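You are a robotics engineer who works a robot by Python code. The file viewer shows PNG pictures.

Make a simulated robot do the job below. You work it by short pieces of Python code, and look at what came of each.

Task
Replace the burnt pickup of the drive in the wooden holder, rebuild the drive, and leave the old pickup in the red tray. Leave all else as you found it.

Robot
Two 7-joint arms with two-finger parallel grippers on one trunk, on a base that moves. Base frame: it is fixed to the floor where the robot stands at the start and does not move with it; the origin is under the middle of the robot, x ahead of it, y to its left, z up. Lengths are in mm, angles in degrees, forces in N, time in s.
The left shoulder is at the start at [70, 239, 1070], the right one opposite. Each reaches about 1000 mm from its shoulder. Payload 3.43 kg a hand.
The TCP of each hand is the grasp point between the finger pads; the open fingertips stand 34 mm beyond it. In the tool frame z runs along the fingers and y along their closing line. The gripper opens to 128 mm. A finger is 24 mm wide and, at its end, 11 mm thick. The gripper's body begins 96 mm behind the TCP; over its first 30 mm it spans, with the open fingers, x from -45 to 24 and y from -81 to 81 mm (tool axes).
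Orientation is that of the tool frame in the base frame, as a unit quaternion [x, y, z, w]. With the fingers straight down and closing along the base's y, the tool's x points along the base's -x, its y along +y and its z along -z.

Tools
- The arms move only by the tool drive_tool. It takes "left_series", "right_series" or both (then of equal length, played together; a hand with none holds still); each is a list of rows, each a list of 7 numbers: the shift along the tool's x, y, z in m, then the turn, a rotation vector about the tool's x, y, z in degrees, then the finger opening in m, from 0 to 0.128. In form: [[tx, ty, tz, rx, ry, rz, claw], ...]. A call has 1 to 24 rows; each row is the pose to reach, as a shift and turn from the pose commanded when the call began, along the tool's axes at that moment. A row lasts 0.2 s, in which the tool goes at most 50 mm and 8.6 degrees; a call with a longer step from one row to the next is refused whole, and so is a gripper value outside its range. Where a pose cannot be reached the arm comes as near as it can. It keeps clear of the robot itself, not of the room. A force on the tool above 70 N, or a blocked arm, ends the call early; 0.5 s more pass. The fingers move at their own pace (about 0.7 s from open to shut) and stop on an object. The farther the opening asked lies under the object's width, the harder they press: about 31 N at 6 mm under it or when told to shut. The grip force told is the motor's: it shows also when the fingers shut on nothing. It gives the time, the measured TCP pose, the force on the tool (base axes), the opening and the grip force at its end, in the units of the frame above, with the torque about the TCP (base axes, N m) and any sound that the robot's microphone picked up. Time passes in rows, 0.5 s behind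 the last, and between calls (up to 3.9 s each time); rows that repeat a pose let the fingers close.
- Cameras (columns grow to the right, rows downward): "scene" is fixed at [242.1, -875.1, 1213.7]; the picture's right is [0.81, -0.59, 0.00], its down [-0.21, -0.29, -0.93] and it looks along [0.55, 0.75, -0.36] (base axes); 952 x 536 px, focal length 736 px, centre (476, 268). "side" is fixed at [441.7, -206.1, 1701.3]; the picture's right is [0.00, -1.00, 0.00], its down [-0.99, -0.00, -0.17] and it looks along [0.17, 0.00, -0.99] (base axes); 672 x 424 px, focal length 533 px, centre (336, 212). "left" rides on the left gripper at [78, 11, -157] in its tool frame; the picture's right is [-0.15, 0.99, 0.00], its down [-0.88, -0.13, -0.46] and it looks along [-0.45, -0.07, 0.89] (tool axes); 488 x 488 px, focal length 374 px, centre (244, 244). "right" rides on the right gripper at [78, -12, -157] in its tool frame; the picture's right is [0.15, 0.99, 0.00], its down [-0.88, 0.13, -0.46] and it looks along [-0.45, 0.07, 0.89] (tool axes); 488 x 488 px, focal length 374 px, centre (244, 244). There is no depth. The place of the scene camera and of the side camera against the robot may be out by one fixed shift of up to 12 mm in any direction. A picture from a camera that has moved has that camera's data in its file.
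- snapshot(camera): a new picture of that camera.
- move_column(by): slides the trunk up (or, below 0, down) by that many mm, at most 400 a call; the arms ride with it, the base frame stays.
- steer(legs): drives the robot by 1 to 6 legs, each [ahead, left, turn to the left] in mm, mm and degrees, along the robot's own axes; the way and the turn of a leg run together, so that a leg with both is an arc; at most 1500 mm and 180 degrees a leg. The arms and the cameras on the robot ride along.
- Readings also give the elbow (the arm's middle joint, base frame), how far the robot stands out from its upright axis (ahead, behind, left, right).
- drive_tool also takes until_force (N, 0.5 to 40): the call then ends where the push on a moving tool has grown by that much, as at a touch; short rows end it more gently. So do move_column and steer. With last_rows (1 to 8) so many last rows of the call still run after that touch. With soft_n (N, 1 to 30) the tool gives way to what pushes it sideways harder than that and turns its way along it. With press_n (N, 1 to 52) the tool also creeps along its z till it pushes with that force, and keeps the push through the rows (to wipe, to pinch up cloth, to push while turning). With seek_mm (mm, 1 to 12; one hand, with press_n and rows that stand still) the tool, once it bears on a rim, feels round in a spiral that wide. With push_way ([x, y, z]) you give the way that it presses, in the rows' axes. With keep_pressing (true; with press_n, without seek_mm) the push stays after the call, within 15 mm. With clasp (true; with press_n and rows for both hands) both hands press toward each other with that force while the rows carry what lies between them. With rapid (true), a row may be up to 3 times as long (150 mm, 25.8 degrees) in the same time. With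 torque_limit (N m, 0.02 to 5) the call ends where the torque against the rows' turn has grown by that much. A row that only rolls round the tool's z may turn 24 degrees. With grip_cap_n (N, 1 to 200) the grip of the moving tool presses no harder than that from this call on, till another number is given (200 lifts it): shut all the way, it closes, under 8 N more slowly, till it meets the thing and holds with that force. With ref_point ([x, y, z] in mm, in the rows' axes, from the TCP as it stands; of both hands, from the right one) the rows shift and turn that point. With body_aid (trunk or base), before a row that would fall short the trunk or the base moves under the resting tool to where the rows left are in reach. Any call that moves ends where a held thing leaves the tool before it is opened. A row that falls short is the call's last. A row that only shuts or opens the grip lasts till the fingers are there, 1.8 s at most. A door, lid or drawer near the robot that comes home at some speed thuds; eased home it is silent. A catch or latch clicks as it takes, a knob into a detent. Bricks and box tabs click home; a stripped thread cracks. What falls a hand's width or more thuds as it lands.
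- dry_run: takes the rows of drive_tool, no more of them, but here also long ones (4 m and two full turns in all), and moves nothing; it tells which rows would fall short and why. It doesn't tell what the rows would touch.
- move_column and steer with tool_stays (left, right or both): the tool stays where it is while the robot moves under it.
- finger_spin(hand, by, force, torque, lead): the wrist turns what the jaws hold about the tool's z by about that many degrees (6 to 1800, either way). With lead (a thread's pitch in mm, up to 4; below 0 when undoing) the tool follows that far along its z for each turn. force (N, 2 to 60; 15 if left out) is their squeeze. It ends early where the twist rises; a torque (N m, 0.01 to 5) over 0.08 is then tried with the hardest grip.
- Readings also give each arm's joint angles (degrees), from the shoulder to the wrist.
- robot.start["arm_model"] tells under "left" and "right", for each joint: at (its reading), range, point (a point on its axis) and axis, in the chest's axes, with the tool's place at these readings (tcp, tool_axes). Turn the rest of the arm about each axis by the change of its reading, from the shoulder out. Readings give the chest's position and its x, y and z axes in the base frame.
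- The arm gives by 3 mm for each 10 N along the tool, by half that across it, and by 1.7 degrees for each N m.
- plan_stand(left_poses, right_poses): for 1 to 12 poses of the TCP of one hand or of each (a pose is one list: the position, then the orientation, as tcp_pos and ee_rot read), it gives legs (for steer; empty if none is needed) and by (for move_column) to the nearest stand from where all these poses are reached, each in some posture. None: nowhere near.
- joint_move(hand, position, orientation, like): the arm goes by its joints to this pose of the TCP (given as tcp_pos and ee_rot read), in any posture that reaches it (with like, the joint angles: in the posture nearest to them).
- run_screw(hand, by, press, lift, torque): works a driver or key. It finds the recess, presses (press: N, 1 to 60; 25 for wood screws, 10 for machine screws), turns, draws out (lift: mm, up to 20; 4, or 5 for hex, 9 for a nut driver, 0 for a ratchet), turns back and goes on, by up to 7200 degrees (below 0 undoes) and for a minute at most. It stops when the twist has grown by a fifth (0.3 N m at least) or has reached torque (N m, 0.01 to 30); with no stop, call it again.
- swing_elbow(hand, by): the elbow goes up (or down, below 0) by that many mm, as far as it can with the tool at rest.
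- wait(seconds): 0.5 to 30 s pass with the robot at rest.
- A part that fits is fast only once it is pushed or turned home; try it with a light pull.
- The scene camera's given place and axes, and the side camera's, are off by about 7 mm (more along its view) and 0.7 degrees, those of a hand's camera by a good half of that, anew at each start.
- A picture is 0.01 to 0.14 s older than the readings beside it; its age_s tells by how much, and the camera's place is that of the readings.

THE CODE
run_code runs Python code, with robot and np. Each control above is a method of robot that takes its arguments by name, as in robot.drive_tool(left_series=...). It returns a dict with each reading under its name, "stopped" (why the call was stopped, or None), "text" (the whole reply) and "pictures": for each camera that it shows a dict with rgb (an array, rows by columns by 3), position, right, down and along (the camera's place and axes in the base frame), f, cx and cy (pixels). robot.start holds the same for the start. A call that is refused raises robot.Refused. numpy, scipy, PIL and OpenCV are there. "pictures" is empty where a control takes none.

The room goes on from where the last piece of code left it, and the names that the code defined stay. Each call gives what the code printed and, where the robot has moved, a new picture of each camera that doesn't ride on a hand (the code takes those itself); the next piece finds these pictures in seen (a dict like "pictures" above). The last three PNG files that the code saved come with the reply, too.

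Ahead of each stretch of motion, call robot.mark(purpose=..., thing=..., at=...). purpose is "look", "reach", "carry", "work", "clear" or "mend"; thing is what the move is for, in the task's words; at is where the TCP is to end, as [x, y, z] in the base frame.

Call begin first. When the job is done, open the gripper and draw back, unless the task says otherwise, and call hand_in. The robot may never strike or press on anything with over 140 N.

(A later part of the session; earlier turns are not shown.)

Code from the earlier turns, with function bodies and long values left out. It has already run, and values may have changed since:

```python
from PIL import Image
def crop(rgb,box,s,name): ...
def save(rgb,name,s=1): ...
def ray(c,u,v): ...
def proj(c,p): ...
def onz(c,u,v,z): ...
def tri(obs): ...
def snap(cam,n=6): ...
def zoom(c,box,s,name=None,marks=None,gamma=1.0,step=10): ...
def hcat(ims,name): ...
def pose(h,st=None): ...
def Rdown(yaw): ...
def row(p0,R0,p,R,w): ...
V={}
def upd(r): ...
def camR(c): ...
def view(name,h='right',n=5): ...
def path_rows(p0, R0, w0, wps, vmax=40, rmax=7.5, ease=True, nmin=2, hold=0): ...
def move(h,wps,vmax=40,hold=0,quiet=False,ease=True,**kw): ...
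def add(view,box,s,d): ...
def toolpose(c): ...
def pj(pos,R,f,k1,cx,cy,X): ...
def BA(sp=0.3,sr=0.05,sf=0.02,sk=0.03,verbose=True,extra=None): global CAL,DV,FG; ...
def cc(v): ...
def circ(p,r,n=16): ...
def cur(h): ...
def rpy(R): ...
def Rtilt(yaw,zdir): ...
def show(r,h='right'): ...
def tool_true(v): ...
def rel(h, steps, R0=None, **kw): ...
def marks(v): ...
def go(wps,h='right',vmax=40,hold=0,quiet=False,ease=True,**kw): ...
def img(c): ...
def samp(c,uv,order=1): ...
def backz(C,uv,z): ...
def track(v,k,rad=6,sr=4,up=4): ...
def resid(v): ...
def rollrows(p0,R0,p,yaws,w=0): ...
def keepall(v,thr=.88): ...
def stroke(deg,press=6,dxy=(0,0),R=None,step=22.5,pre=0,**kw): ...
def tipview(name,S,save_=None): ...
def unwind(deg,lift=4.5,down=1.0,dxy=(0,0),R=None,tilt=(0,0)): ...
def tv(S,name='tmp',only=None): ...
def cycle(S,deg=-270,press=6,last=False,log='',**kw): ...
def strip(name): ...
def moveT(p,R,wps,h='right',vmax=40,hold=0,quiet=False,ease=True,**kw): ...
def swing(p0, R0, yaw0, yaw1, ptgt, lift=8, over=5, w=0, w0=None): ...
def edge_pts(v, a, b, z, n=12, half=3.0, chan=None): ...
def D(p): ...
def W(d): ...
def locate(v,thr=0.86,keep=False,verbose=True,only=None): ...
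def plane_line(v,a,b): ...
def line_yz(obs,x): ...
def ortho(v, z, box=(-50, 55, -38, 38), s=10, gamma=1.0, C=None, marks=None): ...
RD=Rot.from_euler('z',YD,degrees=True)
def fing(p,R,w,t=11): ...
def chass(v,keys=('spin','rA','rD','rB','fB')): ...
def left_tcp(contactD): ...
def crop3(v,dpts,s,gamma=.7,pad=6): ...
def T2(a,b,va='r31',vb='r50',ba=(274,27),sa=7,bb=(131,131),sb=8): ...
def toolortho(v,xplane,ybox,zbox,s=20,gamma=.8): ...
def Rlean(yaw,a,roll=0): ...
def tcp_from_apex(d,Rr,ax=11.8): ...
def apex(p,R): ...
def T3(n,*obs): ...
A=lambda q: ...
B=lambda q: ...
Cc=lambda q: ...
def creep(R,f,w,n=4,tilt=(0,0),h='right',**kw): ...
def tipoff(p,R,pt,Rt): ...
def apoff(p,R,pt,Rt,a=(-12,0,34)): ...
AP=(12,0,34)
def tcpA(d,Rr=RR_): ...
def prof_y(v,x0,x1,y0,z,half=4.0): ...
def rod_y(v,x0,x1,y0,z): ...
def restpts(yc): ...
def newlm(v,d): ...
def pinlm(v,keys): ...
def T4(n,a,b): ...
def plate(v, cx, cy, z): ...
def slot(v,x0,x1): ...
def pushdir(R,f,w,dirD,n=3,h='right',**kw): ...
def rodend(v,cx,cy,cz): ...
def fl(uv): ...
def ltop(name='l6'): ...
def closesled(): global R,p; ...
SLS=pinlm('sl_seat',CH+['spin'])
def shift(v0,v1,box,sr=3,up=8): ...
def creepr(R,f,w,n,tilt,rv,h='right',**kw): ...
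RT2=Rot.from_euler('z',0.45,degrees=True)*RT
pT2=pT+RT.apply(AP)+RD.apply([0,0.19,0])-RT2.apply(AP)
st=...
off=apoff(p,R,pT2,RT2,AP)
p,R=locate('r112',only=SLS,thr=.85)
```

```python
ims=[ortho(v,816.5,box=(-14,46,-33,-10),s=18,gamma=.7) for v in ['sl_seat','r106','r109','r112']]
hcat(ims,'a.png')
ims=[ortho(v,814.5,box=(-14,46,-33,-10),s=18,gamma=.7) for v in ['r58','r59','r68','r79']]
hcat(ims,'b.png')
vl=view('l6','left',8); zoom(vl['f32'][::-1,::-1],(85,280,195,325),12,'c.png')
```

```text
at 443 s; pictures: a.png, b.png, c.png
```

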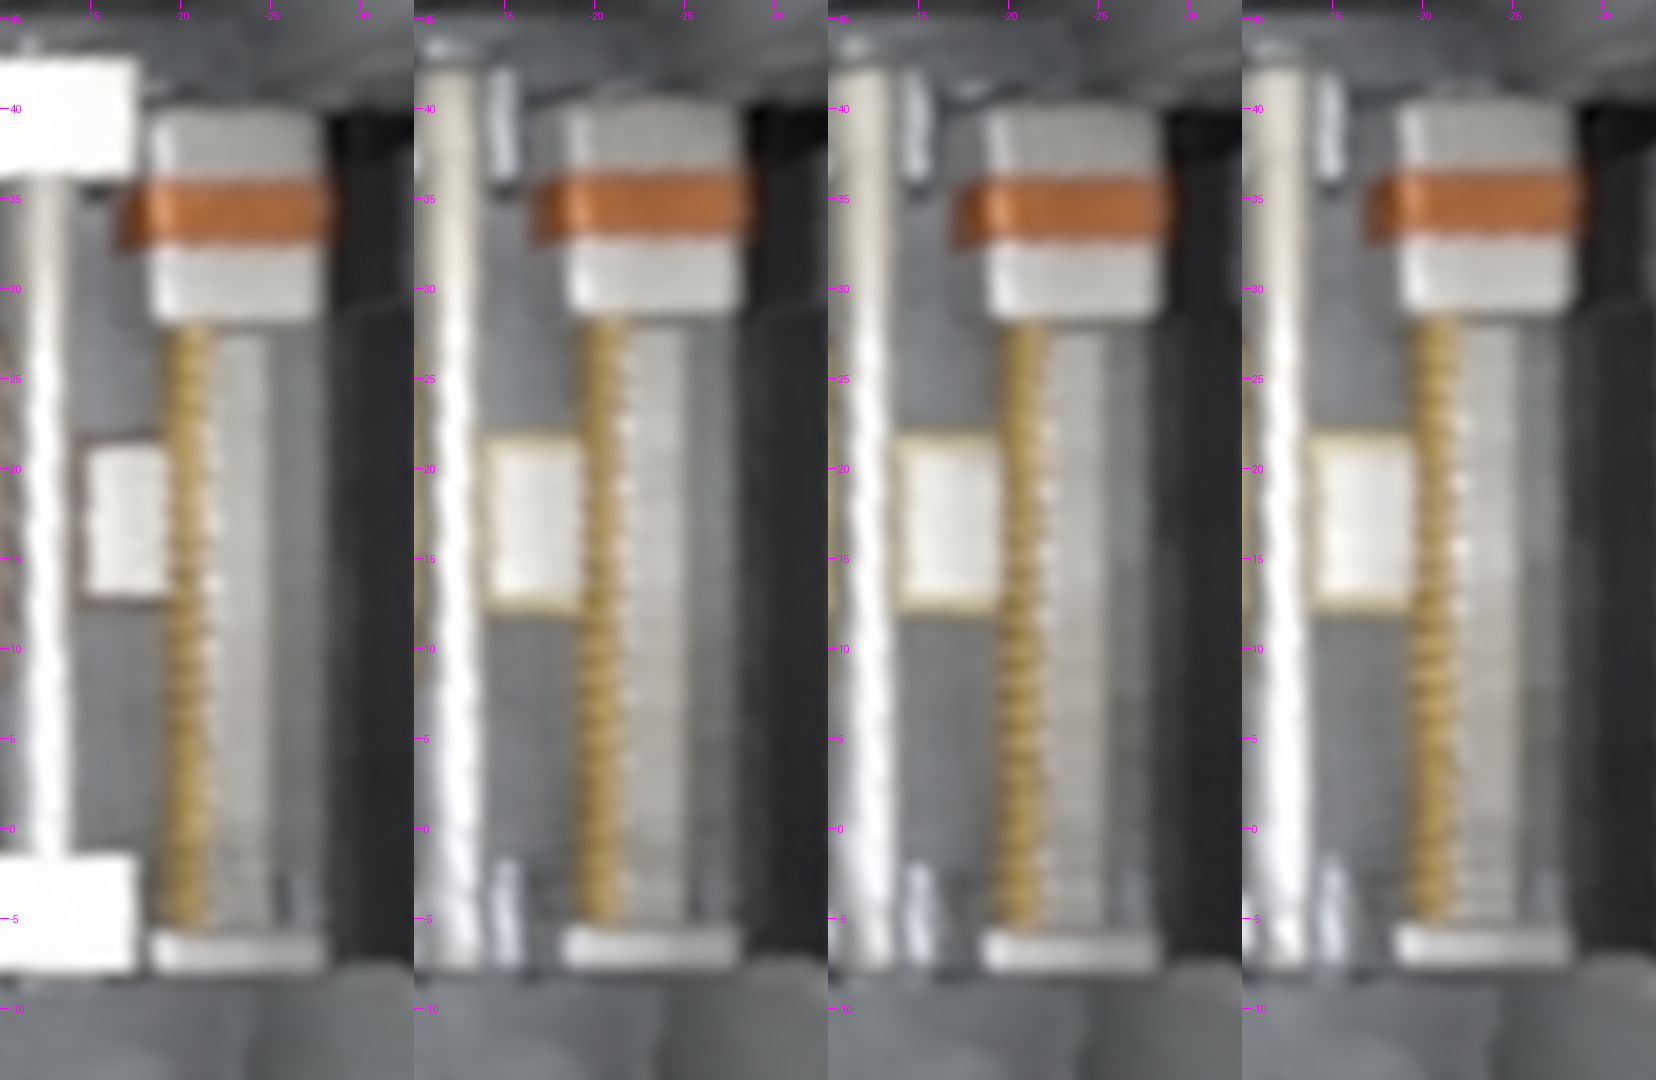

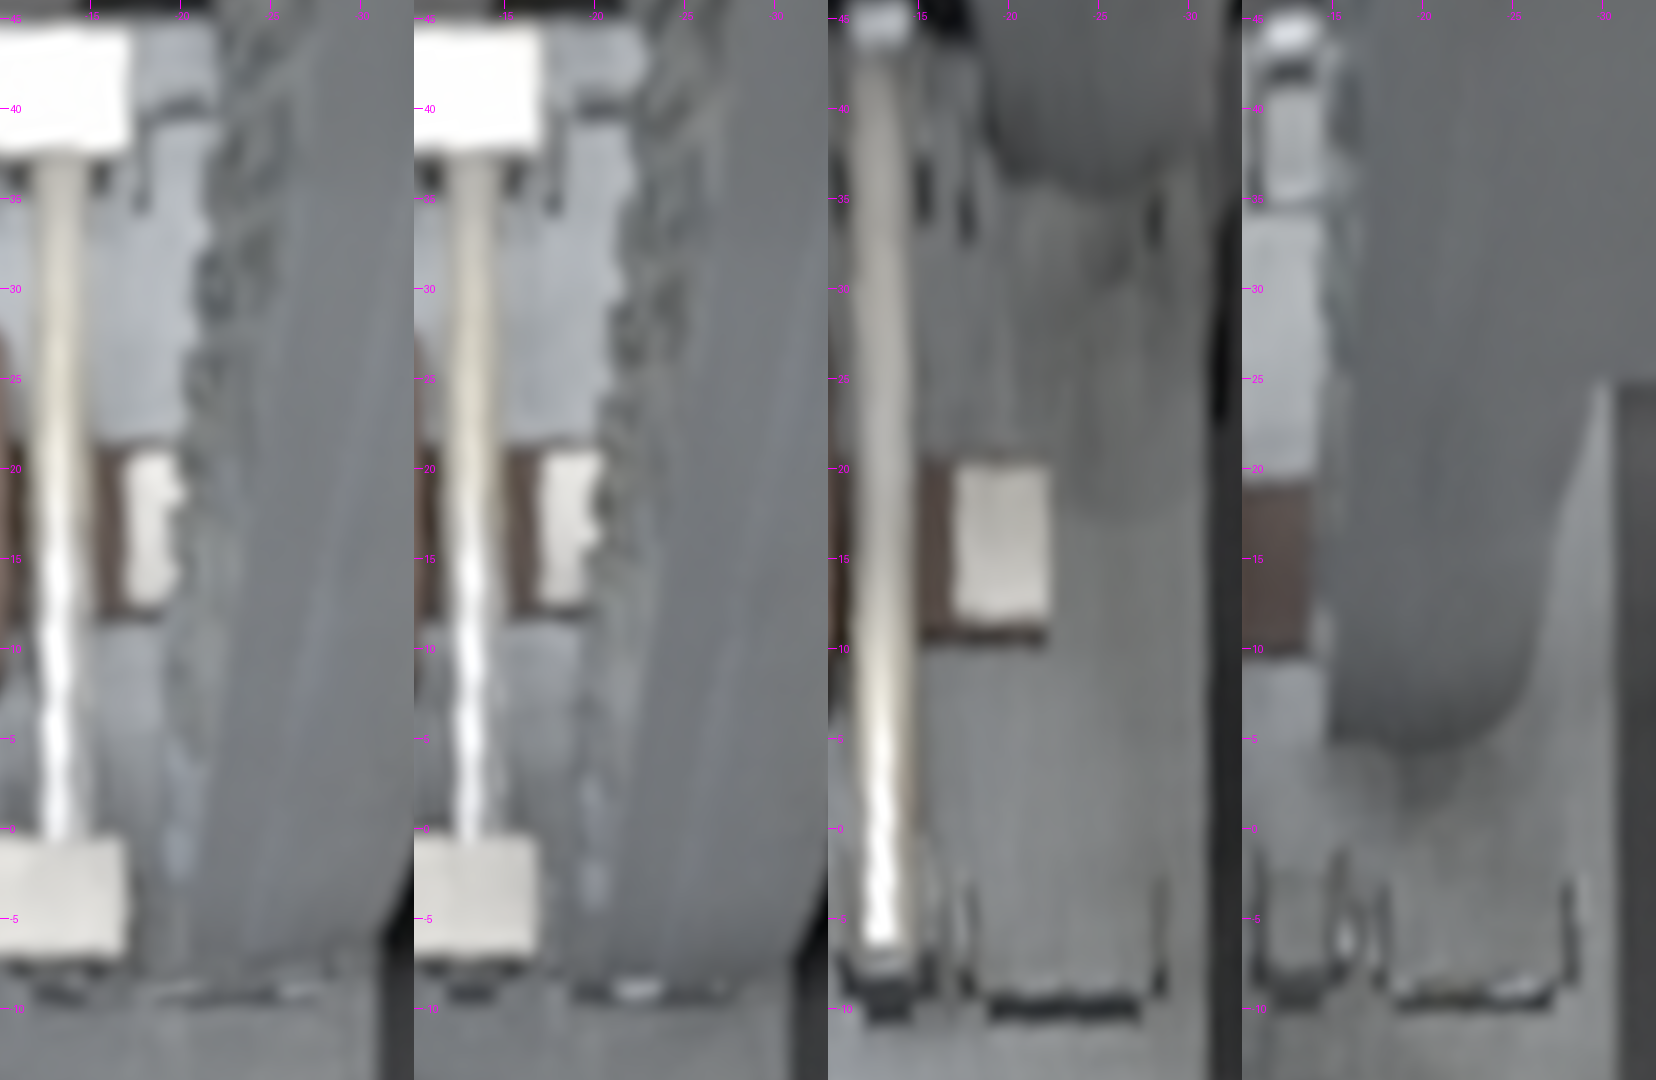

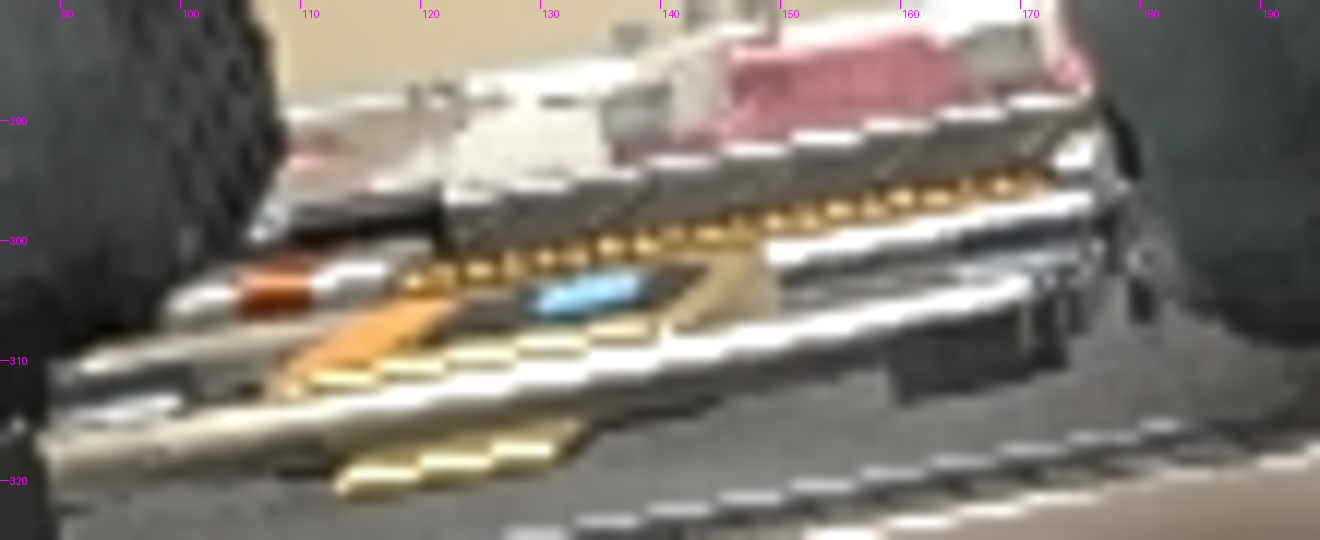

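```python
robot.mark(purpose='reach',thing='sled motor',at=[float(x) for x in p+RD.apply([-0.3,1.2,4])])
st=[([0,0,1.5],36),([-.1,0,1.9],50.5),([-.4,0,2.1],50.5),([-.4,0,4.5],50.5),([-.4,.6,6.3],50.5),([-.4,1.2,6.3],42),([-.4,1.2,6.2],35)]
r=rel('right',[(RD.apply(s),w) for s,w in st],R0=R)
view('r113'); p,R=locate('r113',only=SLS,thr=.85)
print('apex',D(p+R.apply(AP)))
ims=[ortho(v,816.5,box=(-14,46,-33,-10),s=16,gamma=.7) for v in ['sl_seat','r112','r113']]
hcat(ims,'a.png')
vl=view('l6','left',8); zoom(vl['f32'][::-1,::-1],(85,275,195,325),12,'c.png')
```

```text
t 444.8 pos [ 584.62 -295.87  854.04] rpy [  0.16 -16.2  -94.16] F [0.2, -0.8, -0.6] T [-0.05, -0.03, -0.02] w 47.2 gf 14.2 stopped None
    ["right joints allow a turn about the tool's z of: [190.0, -140.0]"]
r113 n 19 med 0.11 dv [ 0.19  1.34 -0.26 -0.02  0.03 -0.21] TCP [ 584.31 -294.58  853.8 ] D [ 15.99 -26.34 853.8 ] rpy [  0.14 -16.22 -94.37] out ['e1_sl_seat']
apex [ 16.06 -24.32 817.8 ]
at 445 s; pictures: scene, side, a.png, c.png
```

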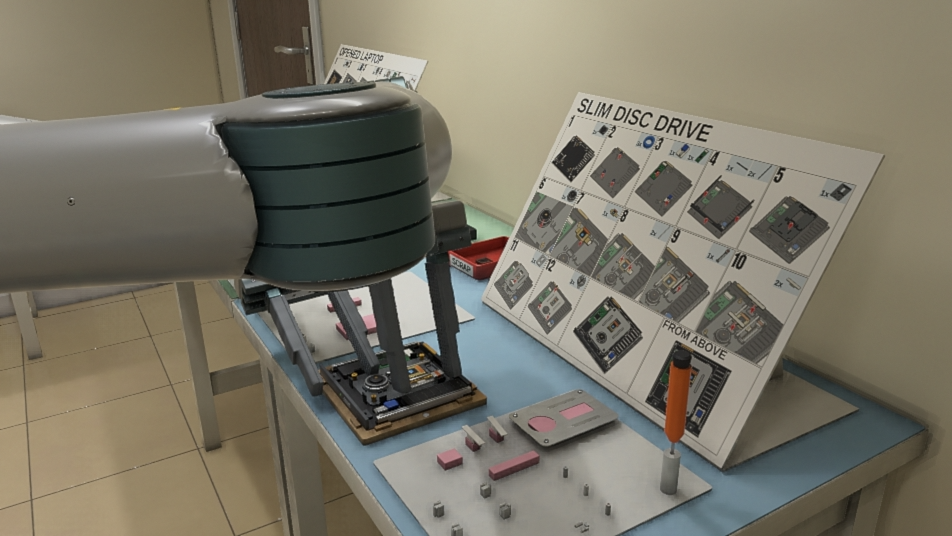

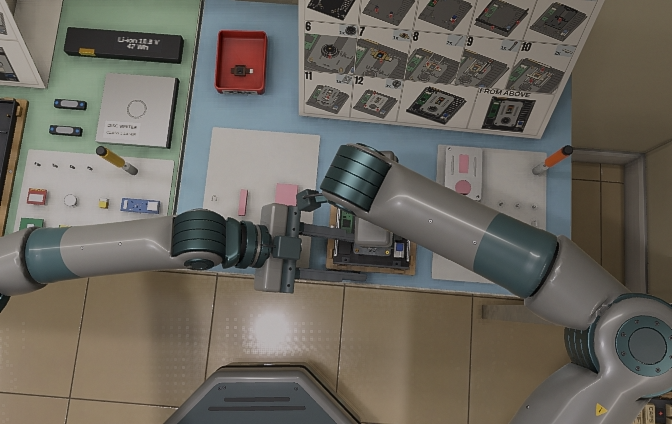

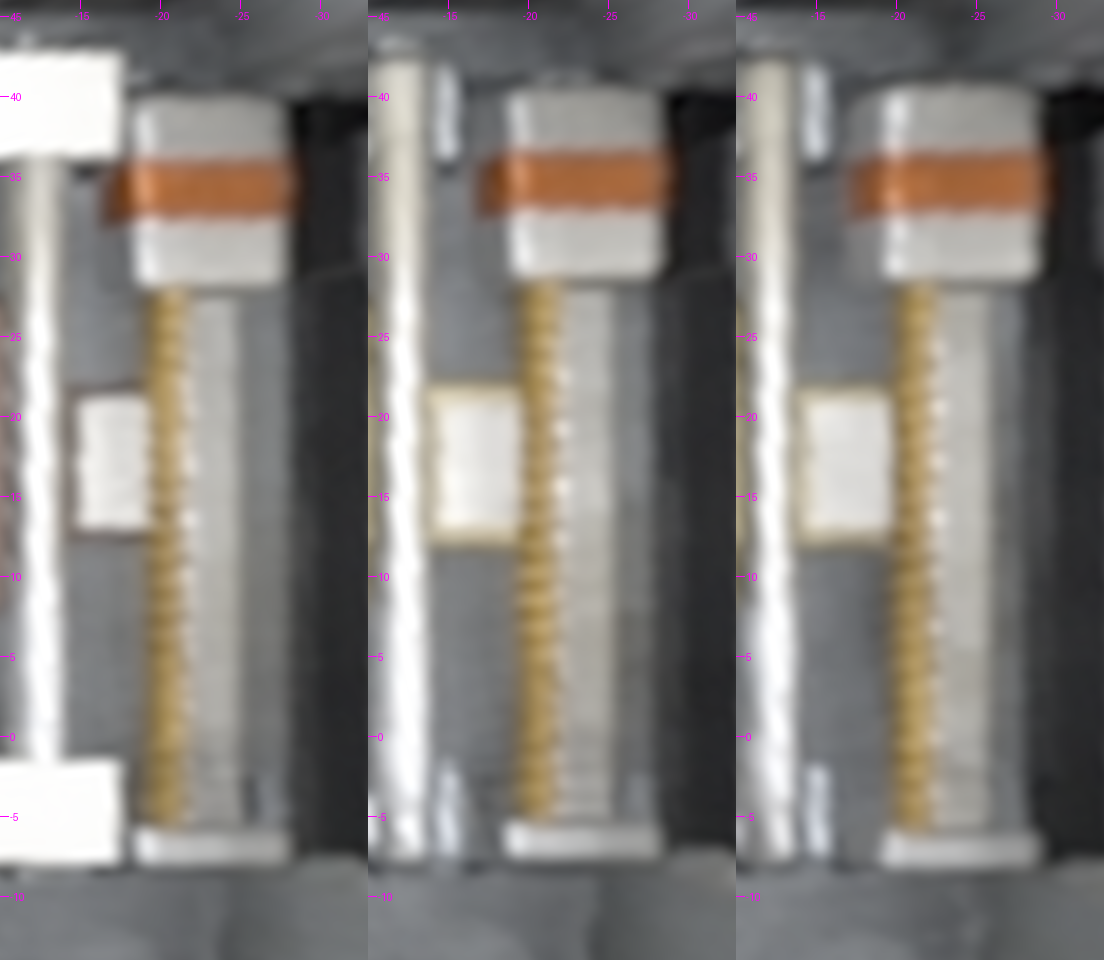

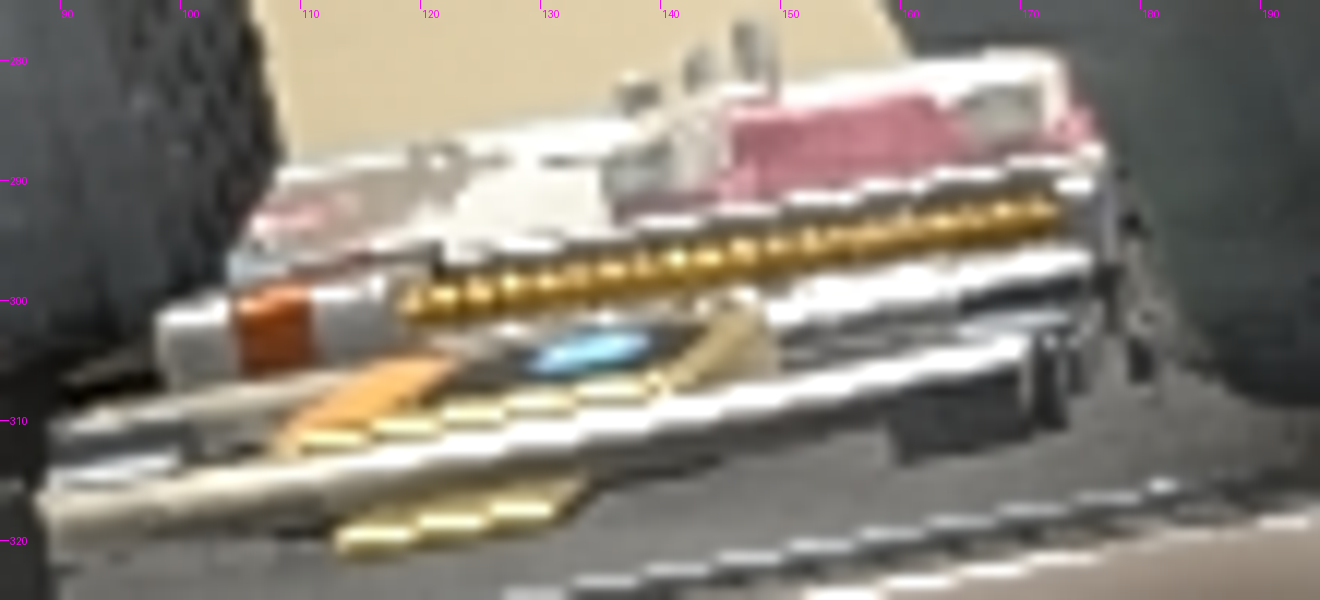

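```python
print(shift('r111','r113',(272,183,291,195),sr=5),shift('r111','r113',(200,171,222,182),sr=5),shift('r111','r113',(268,177,294,199),sr=5))
print(apoff(p,R,pT2,RT2,AP))
print(r['text'])
a=zoom(V['r113'],(180,150,320,215),8); b=zoom(V['r111'],(180,150,320,215),8)
o=Image.new('RGB',(a.width,a.height*2)); o.paste(a,(0,0)); o.paste(b,(0,a.height)); o.save('a.png')
sc=snap('scene',8); zoom(sc,(385,345,475,405),11,'b.png',gamma=.7)
```

```text
(np.float64(-0.25), np.float64(-1.625), 0.98) (np.float64(0.25), np.float64(-1.25), 0.95) (np.float64(0.0), np.float64(-1.5), 0.96)
[-0.11  0.13  2.99]
clock: 444.8
left_tcp_pos: [520.5, -221.3, 838.5]
left_ee_rot: [0.639, 0.576, -0.368, 0.353]
left_ft_force: [0.6, 0.9, 23.5]
left_still pressing with: 24
left_torque: [-0.63, -0.59, 0.0]
left_grip_width: 50.3
left_grip_force: 0.1
left_joint angles: [71.5, 14.9, -85.3, 100.9, 87.7, -32.9, -19.3]
left_elbow: [467.4, 321.1, 944.4]
right_tcp_pos: [585.2, -294.3, 854.0]
right_ee_rot: [0.725, 0.675, -0.102, 0.096]
right_ft_force: [0.2, -0.8, -0.6]
right_torque: [-0.05, -0.03, -0.02]
right_grip_width: 47.2
right_grip_force: 14.2
right_joint angles: [96.4, 43.5, -97.9, 106.4, -93.2, 100.1, -23.8]
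right_elbow: [402.3, -512.3, 1109.9]
right joints allow a turn about the tool's z of: [190.0, -140.0]
trunk travel left (down, up): [-555.0, 385.0]
robot x, y, heading: [2.1, -0.4, -0.2]
stands out: [653.0, 299.0, 378.0, 586.0]
chest position: [2.5, -0.6, 1073.8]
chest axes: [[1.0, 0.0, -0.0025], [0.0, 1.0, 0.0002], [0.0025, -0.0002, 1.0]]
at 445 s; pictures: a.png, b.png
```

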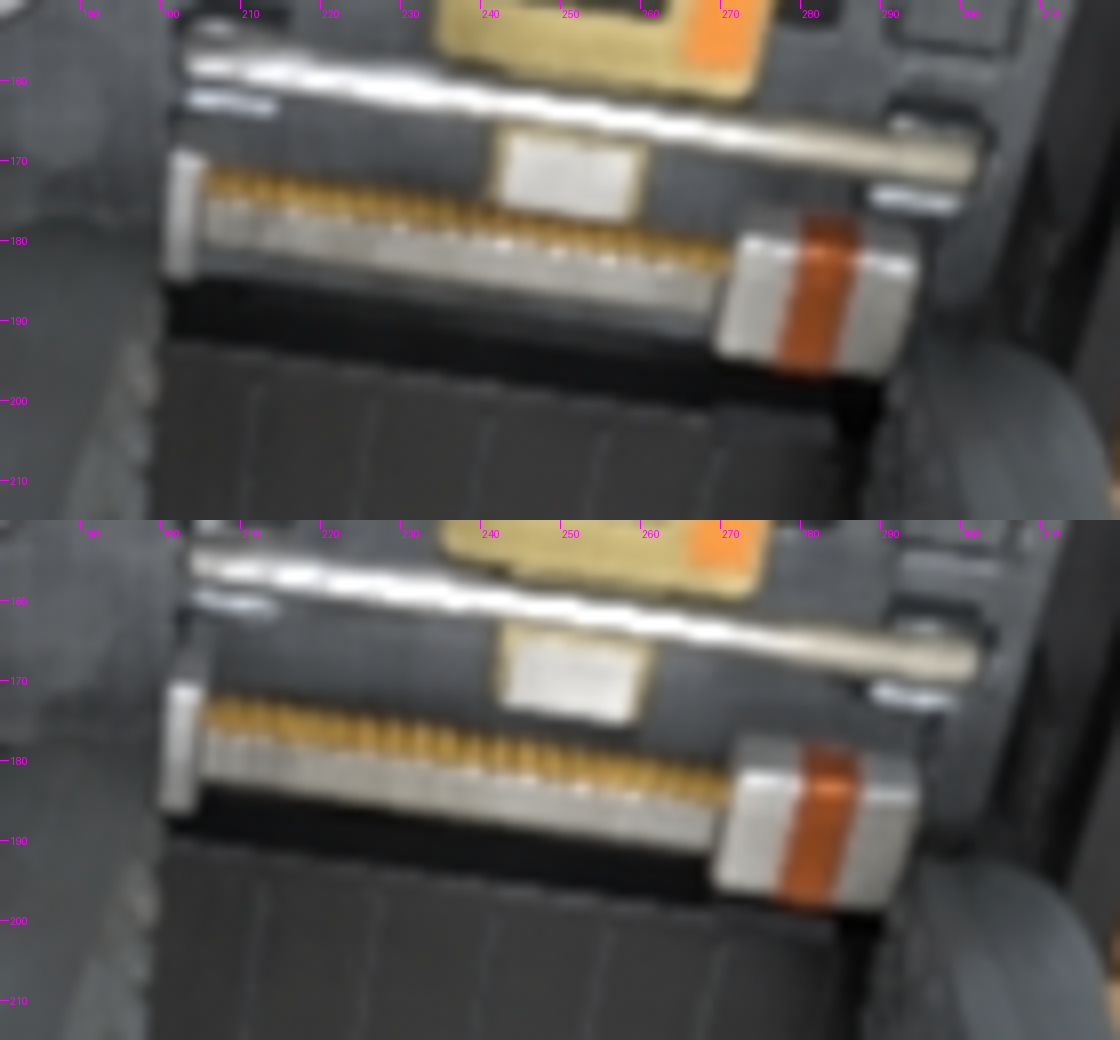

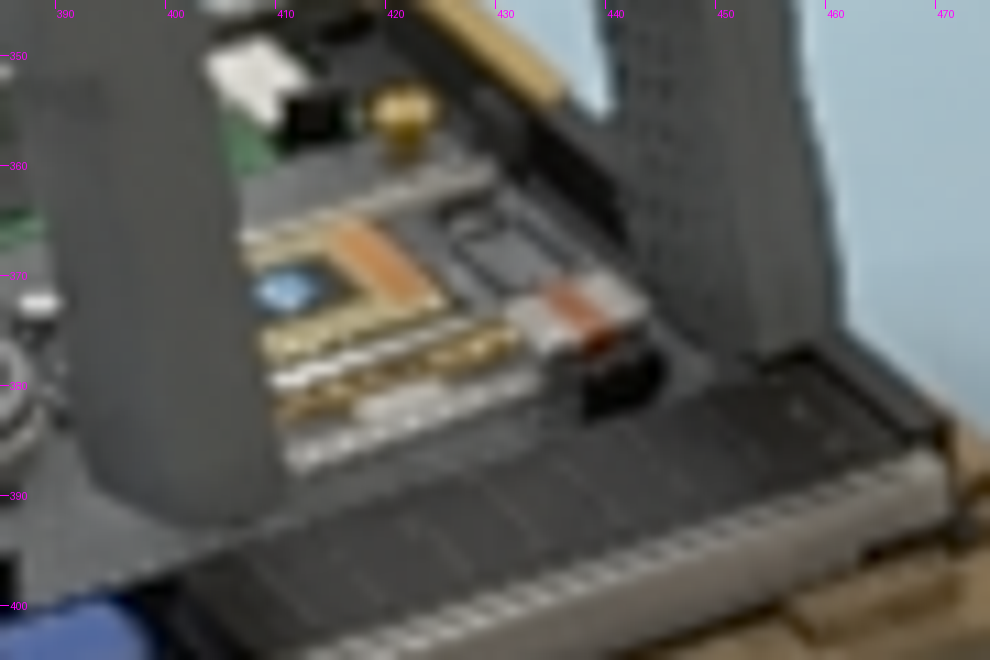

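```python
robot.mark(purpose='work',thing='sled motor',at=[float(x) for x in pT2+[0,0,0.8]])
r=creep(R,5,35,n=5,tilt=(0.05,-0.2))
view('r114'); p,R=locate('r114',only=SLS,thr=.85)
print('off',apoff(p,R,pT2,RT2,AP),shift('r113','r114',(272,182,291,194)),shift('r113','r114',(200,170,222,181)))
ims=[ortho(v,816.5,box=(-14,46,-33,-10),s=16,gamma=.7) for v in ['sl_seat','r106','r114']]
hcat(ims,'a.png')
vl=view('l6','left',8); zoom(vl['f32'][::-1,::-1],(85,275,195,325),12,'c.png')
```

```text
t 446.0 pos [ 586.32 -295.59  851.56] rpy [  0.2  -16.17 -94.07] F [-0.3, -0.4, 4.7] T [0.04, 0.07, 0.02] w 47.2 gf 14.1 stopped None
    ["right joints allow a turn about the tool's z of: [190.0, -140.0]", 'heard: snap']
r114 n 17 med 0.14 dv [-0.91  0.39 -0.62 -0.02  0.07 -0.3 ] TCP [ 584.64 -295.27  850.99] D [ 16.38 -27.   850.99] rpy [  0.14 -16.19 -94.35] out ['yC_sl_seat']
off [ 0.28 -0.51  0.18] (np.float64(0.125), np.float64(0.25), 0.99) (np.float64(-0.25), np.float64(1.0), 0.96)
at 446 s; pictures: scene, side, a.png, c.png
```

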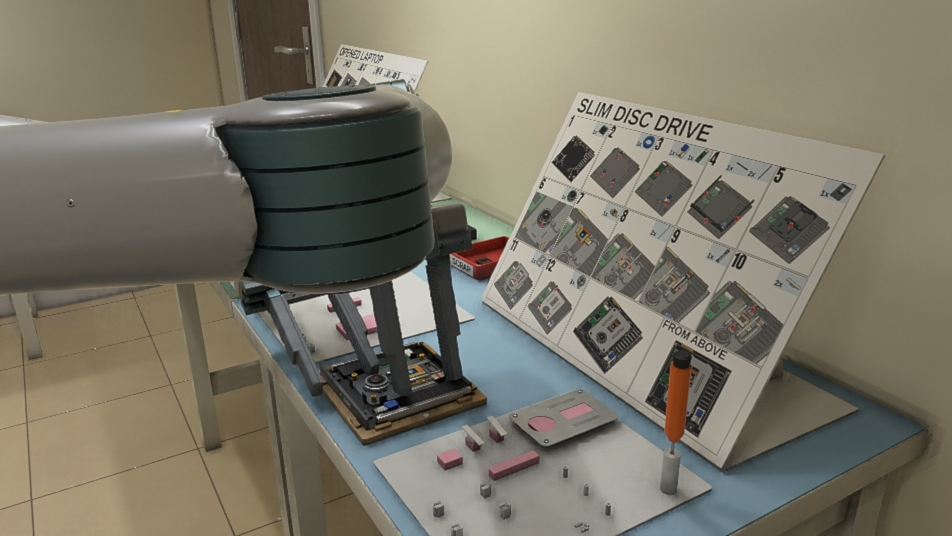

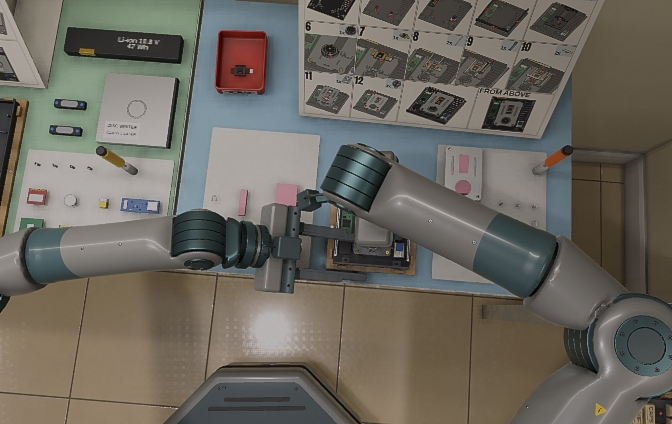

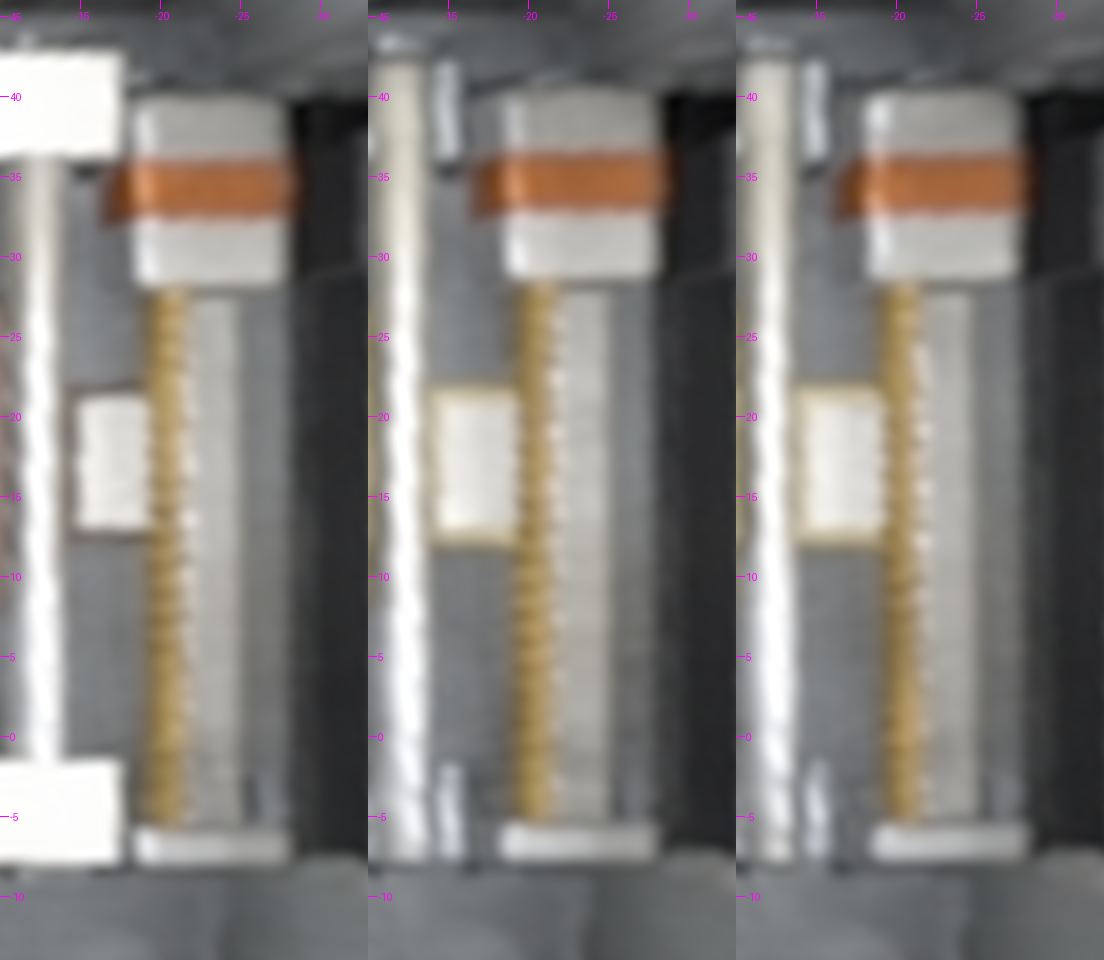

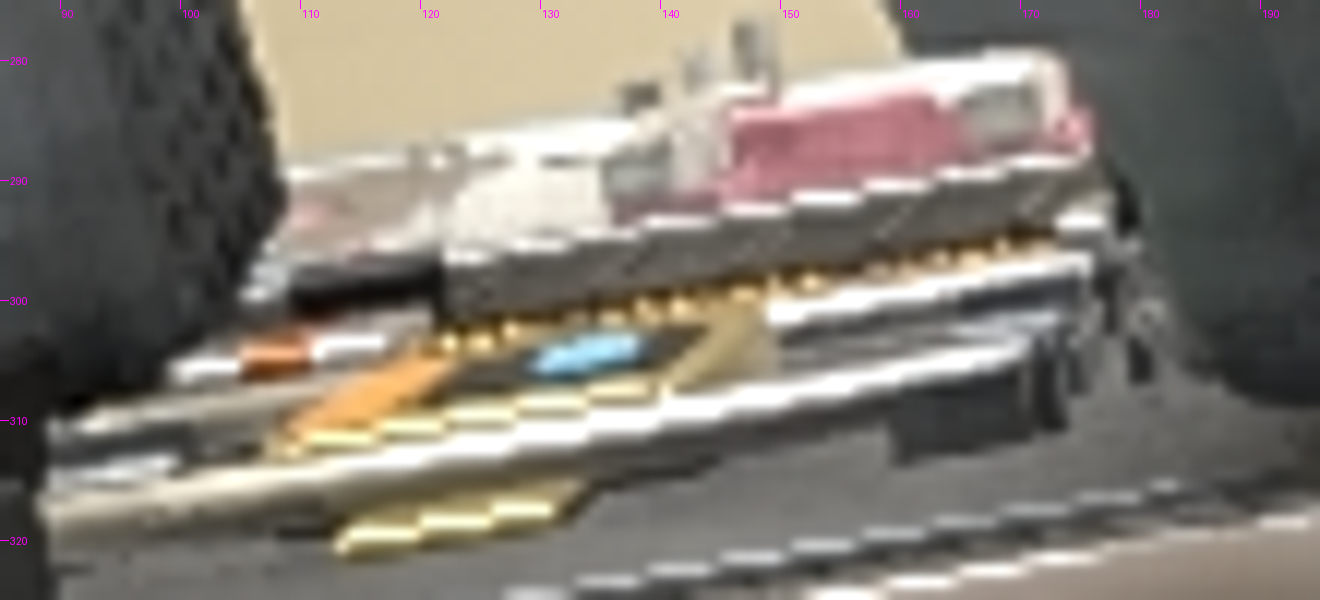

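```python
robot.mark(purpose='clear',thing='sled motor',at=[float(x) for x in p+[0,0,1]])
r=rel('right',[(RD.apply([0,0,0]),50.4),(RD.apply([-.2,0,0.5]),50.4),(RD.apply([-.3,0,1.0]),50.4)],R0=R)
view('r115'); p,R=locate('r115',only=SLS,thr=.85)
print('off',apoff(p,R,pT2,RT2,AP))
ims=[ortho(v,816.5,box=(-14,46,-33,-10),s=16,gamma=.7) for v in ['sl_seat','r114','r115']]
hcat(ims,'a.png')
for v in ['fb_seat2','fb_pad','fb_rel','r62','r63','r64','rb_seat','r65','r66','r67','rb_pad','rb_rel']:
    pp,Rr=tool_true(v); print(v,np.round(D(pp),2),rpy(Rr),'corners',np.round(D(pp+Rr.apply(AP)),2),np.round(D(pp+Rr.apply([-12,0,34])),2),V[v]['w'])
ims=[Image.fromarray(np.clip(V[v]['f32'],0,255).astype(np.uint8)).crop((140,100,360,290)).resize((660,570),Image.BICUBIC) for v in ['fb_seat2','fb_pad','fb_rel']]
hcat(ims,'b.png')
ims=[Image.fromarray(np.clip(V[v]['f32'],0,255).astype(np.uint8)).crop((140,100,360,290)).resize((660,570),Image.BICUBIC) for v in ['rb_seat','rb_pad','rb_rel']]
hcat(ims,'c.png')
```

```text
t 447.8 pos [ 582.85 -295.2   849.95] rpy [  0.04 -16.17 -94.37] F [-2.2, -1.0, 2.9] T [-0.06, -0.06, -0.1] w 50.0 gf 0.0 stopped None
    ["right joints allow a turn about the tool's z of: [190.0, -140.0]"]
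r115 n 17 med 0.11 dv [ 1.27  0.01  0.65 -0.04  0.01  0.  ] TCP [ 584.1  -295.28  850.69] D [ 15.85 -27.06 850.69] rpy [  0.03 -16.21 -94.37] out []
off [-0.31 -0.59 -0.12]
fb_seat2 [  2.68  -0.22 848.9 ] [ 0.09 -0.2  -4.55] corners [ -9.2   -0.22 814.86] [ 14.8   -0.11 814.95] 32.2
fb_pad [  19.6  -132.    847.32] [-0.5  -0.34 -5.26] corners [   7.8  -132.2   813.25] [  31.8  -132.39  813.39] 32.2
fb_rel [  19.3  -132.    845.85] [-0.51 -0.29 -5.16] corners [   7.48 -132.23  811.79] [  31.47 -132.37  811.91] 38.9
r62 [ 29.18  -0.58 855.34] [0.4  0.17 3.33] corners [ 17.17  -2.07 821.38] [ 40.93   1.34 821.31] 35.6
r63 [ 27.71  -2.15 849.61] [0.31 0.28 3.34] corners [ 15.65  -3.69 815.67] [ 39.4   -0.29 815.56] 35.6
r64 [ 28.19  -1.91 848.92] [0.28 0.22 3.29] corners [ 16.15  -3.46 814.97] [ 39.91  -0.07 814.88] 35.6
rb_seat [ 31.4   -0.95 849.74] [-0.22  5.7   3.08] corners [ 16.25  -3.19 817.1 ] [ 39.9    0.1  814.72] 32.5
r65 [ 31.39  -0.58 849.54] [-0.08  5.87  3.2 ] corners [ 16.13  -2.78 816.94] [ 39.77   0.55 814.49] 35.5
r66 [ 32.27  -0.44 855.27] [-0.11  5.82  3.05] corners [ 17.03  -2.61 822.66] [ 40.68   0.66 820.23] 32.5
r67 [  33.22 -133.17  851.09] [ 0.23  7.37 -4.62] corners [  16.96 -133.09  818.91] [  40.76 -133.01  815.83] 32.5
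rb_pad [  31.95 -131.44  848.37] [ 0.06  7.18 -4.56] corners [  15.8  -131.48  816.13] [  39.61 -131.37  813.13] 32.5
rb_rel [  31.34 -131.46  846.89] [ 0.1   7.26 -4.6 ] corners [  15.14 -131.46  814.68] [  38.94 -131.37  811.64] 39.4
at 448 s; pictures: scene, side, a.png, b.png, c.png
```

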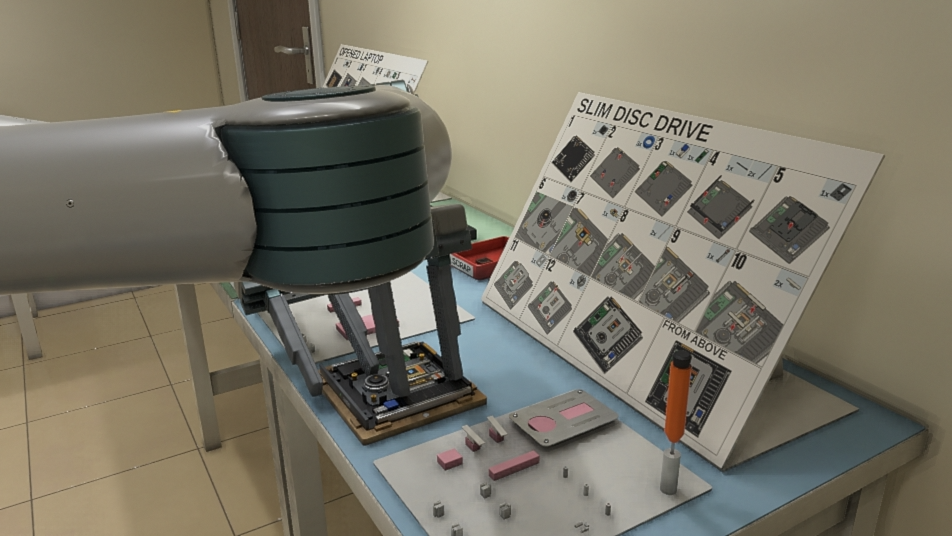

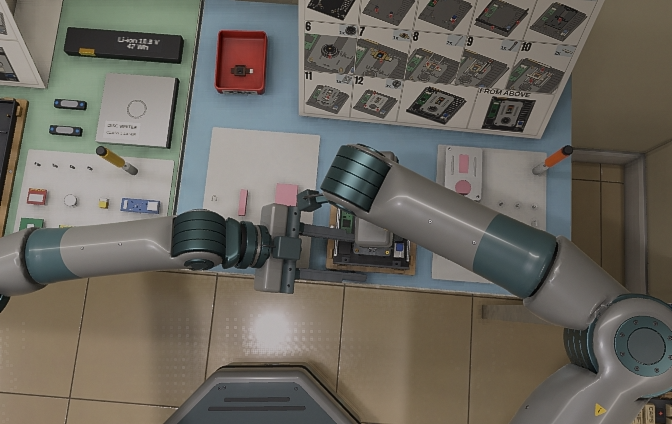

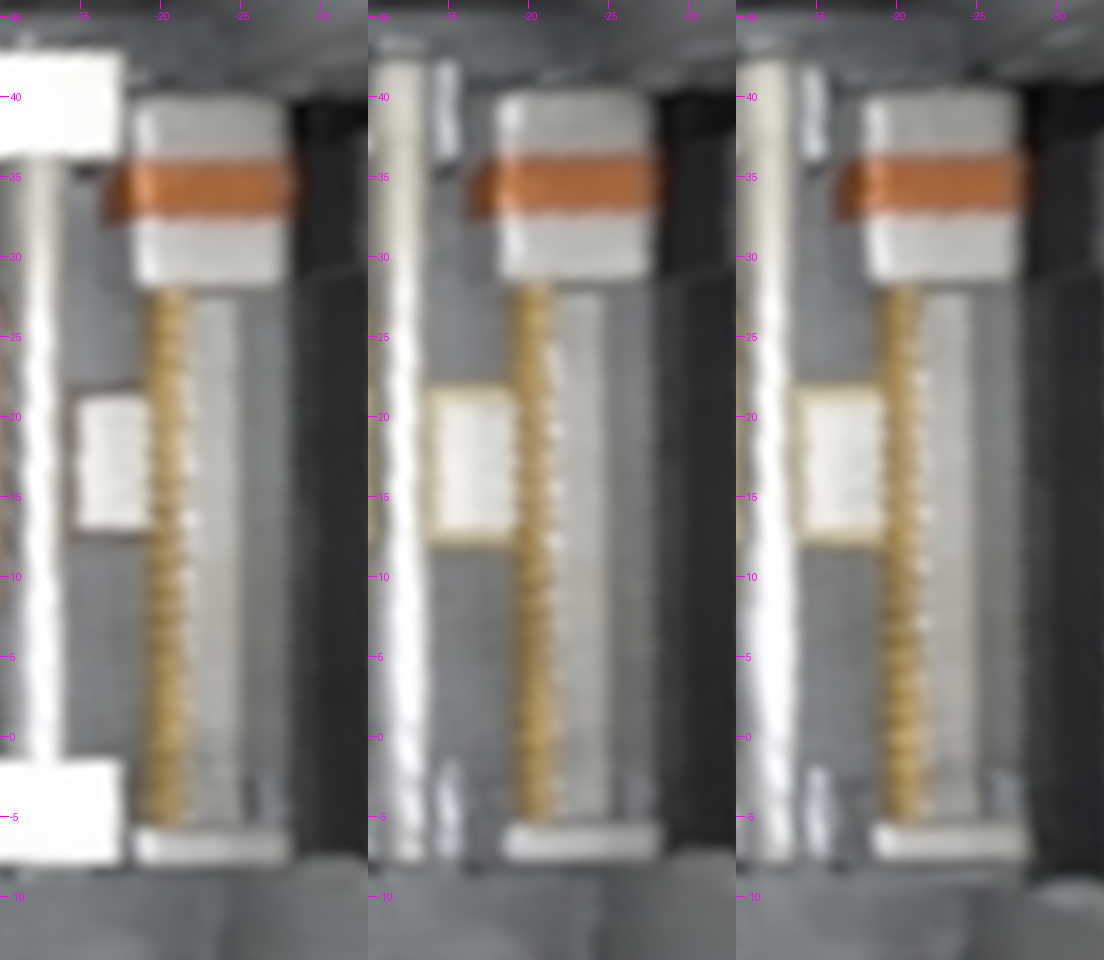

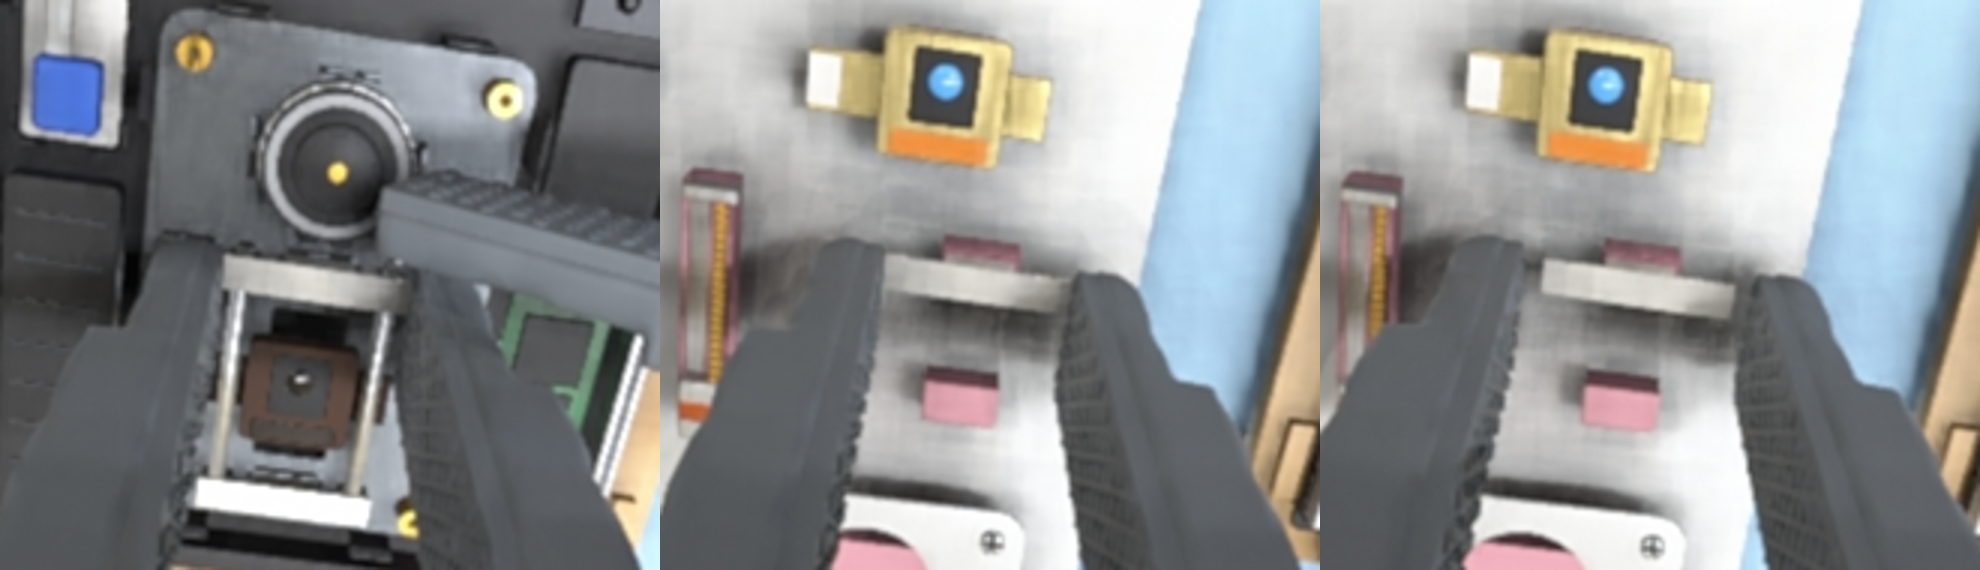

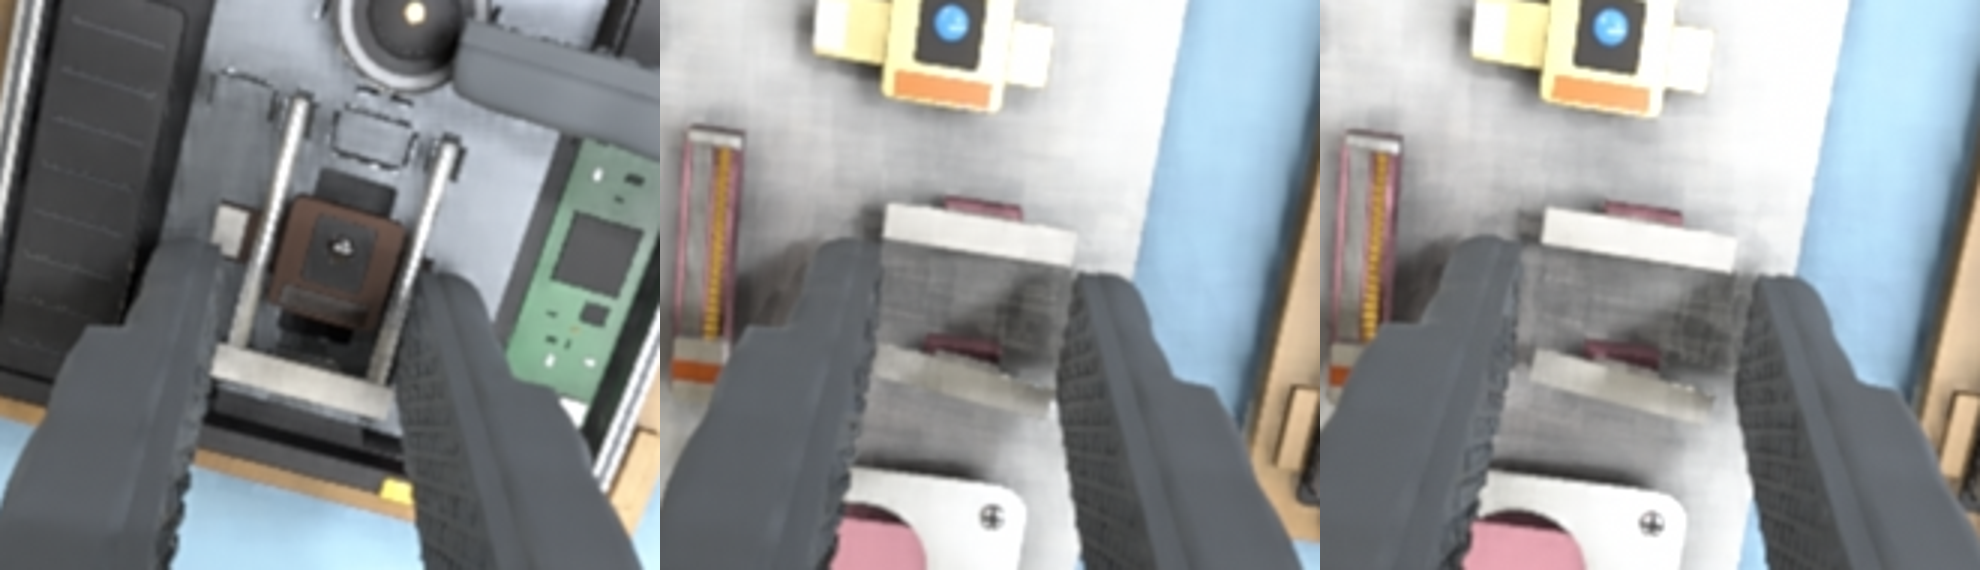

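```python
p115,R115=p,R
ims=[zoom(V[v],(0,0,488,340),1.9,step=20) for v in ['fb_rel','rb_rel']]
hcat(ims,'a.png')
for v in ['r82','r83','r84','np_pad','r101','r102','r100','r57']:
    pp,Rr=tool_true(v); print(v,np.round(D(pp),2),rpy(Rr),v in DV)
ims=[ortho(v,815.3,box=(2,50,-155,-110),s=12) for v in ['rb_rel','r101','r83']]
hcat(ims,'b.png')
```

```text
r82 [253.7  253.68 840.75] [  0.03 -14.75  -2.64] False
r83 [ -16.39 -142.67  855.  ] [ 0.11  0.08 -4.87] True
r84 [ -17.18 -141.54  847.91] [ 0.11  0.05 -4.85] True
np_pad [ -17.26 -141.8   848.19] [ 0.12  0.09 -4.87] True
r101 [  25.7  -181.81  850.25] [ -0.24 -16.07 -94.67] True
r102 [  25.94 -182.13  848.31] [ -0.31 -16.1  -94.69] True
r100 [  25.46 -183.59  853.4 ] [ -0.19 -16.13 -94.74] True
r57 [  24.05 -183.89  854.23] [ -0.25 -15.85 -95.15] True
at 448 s; pictures: a.png, b.png
```

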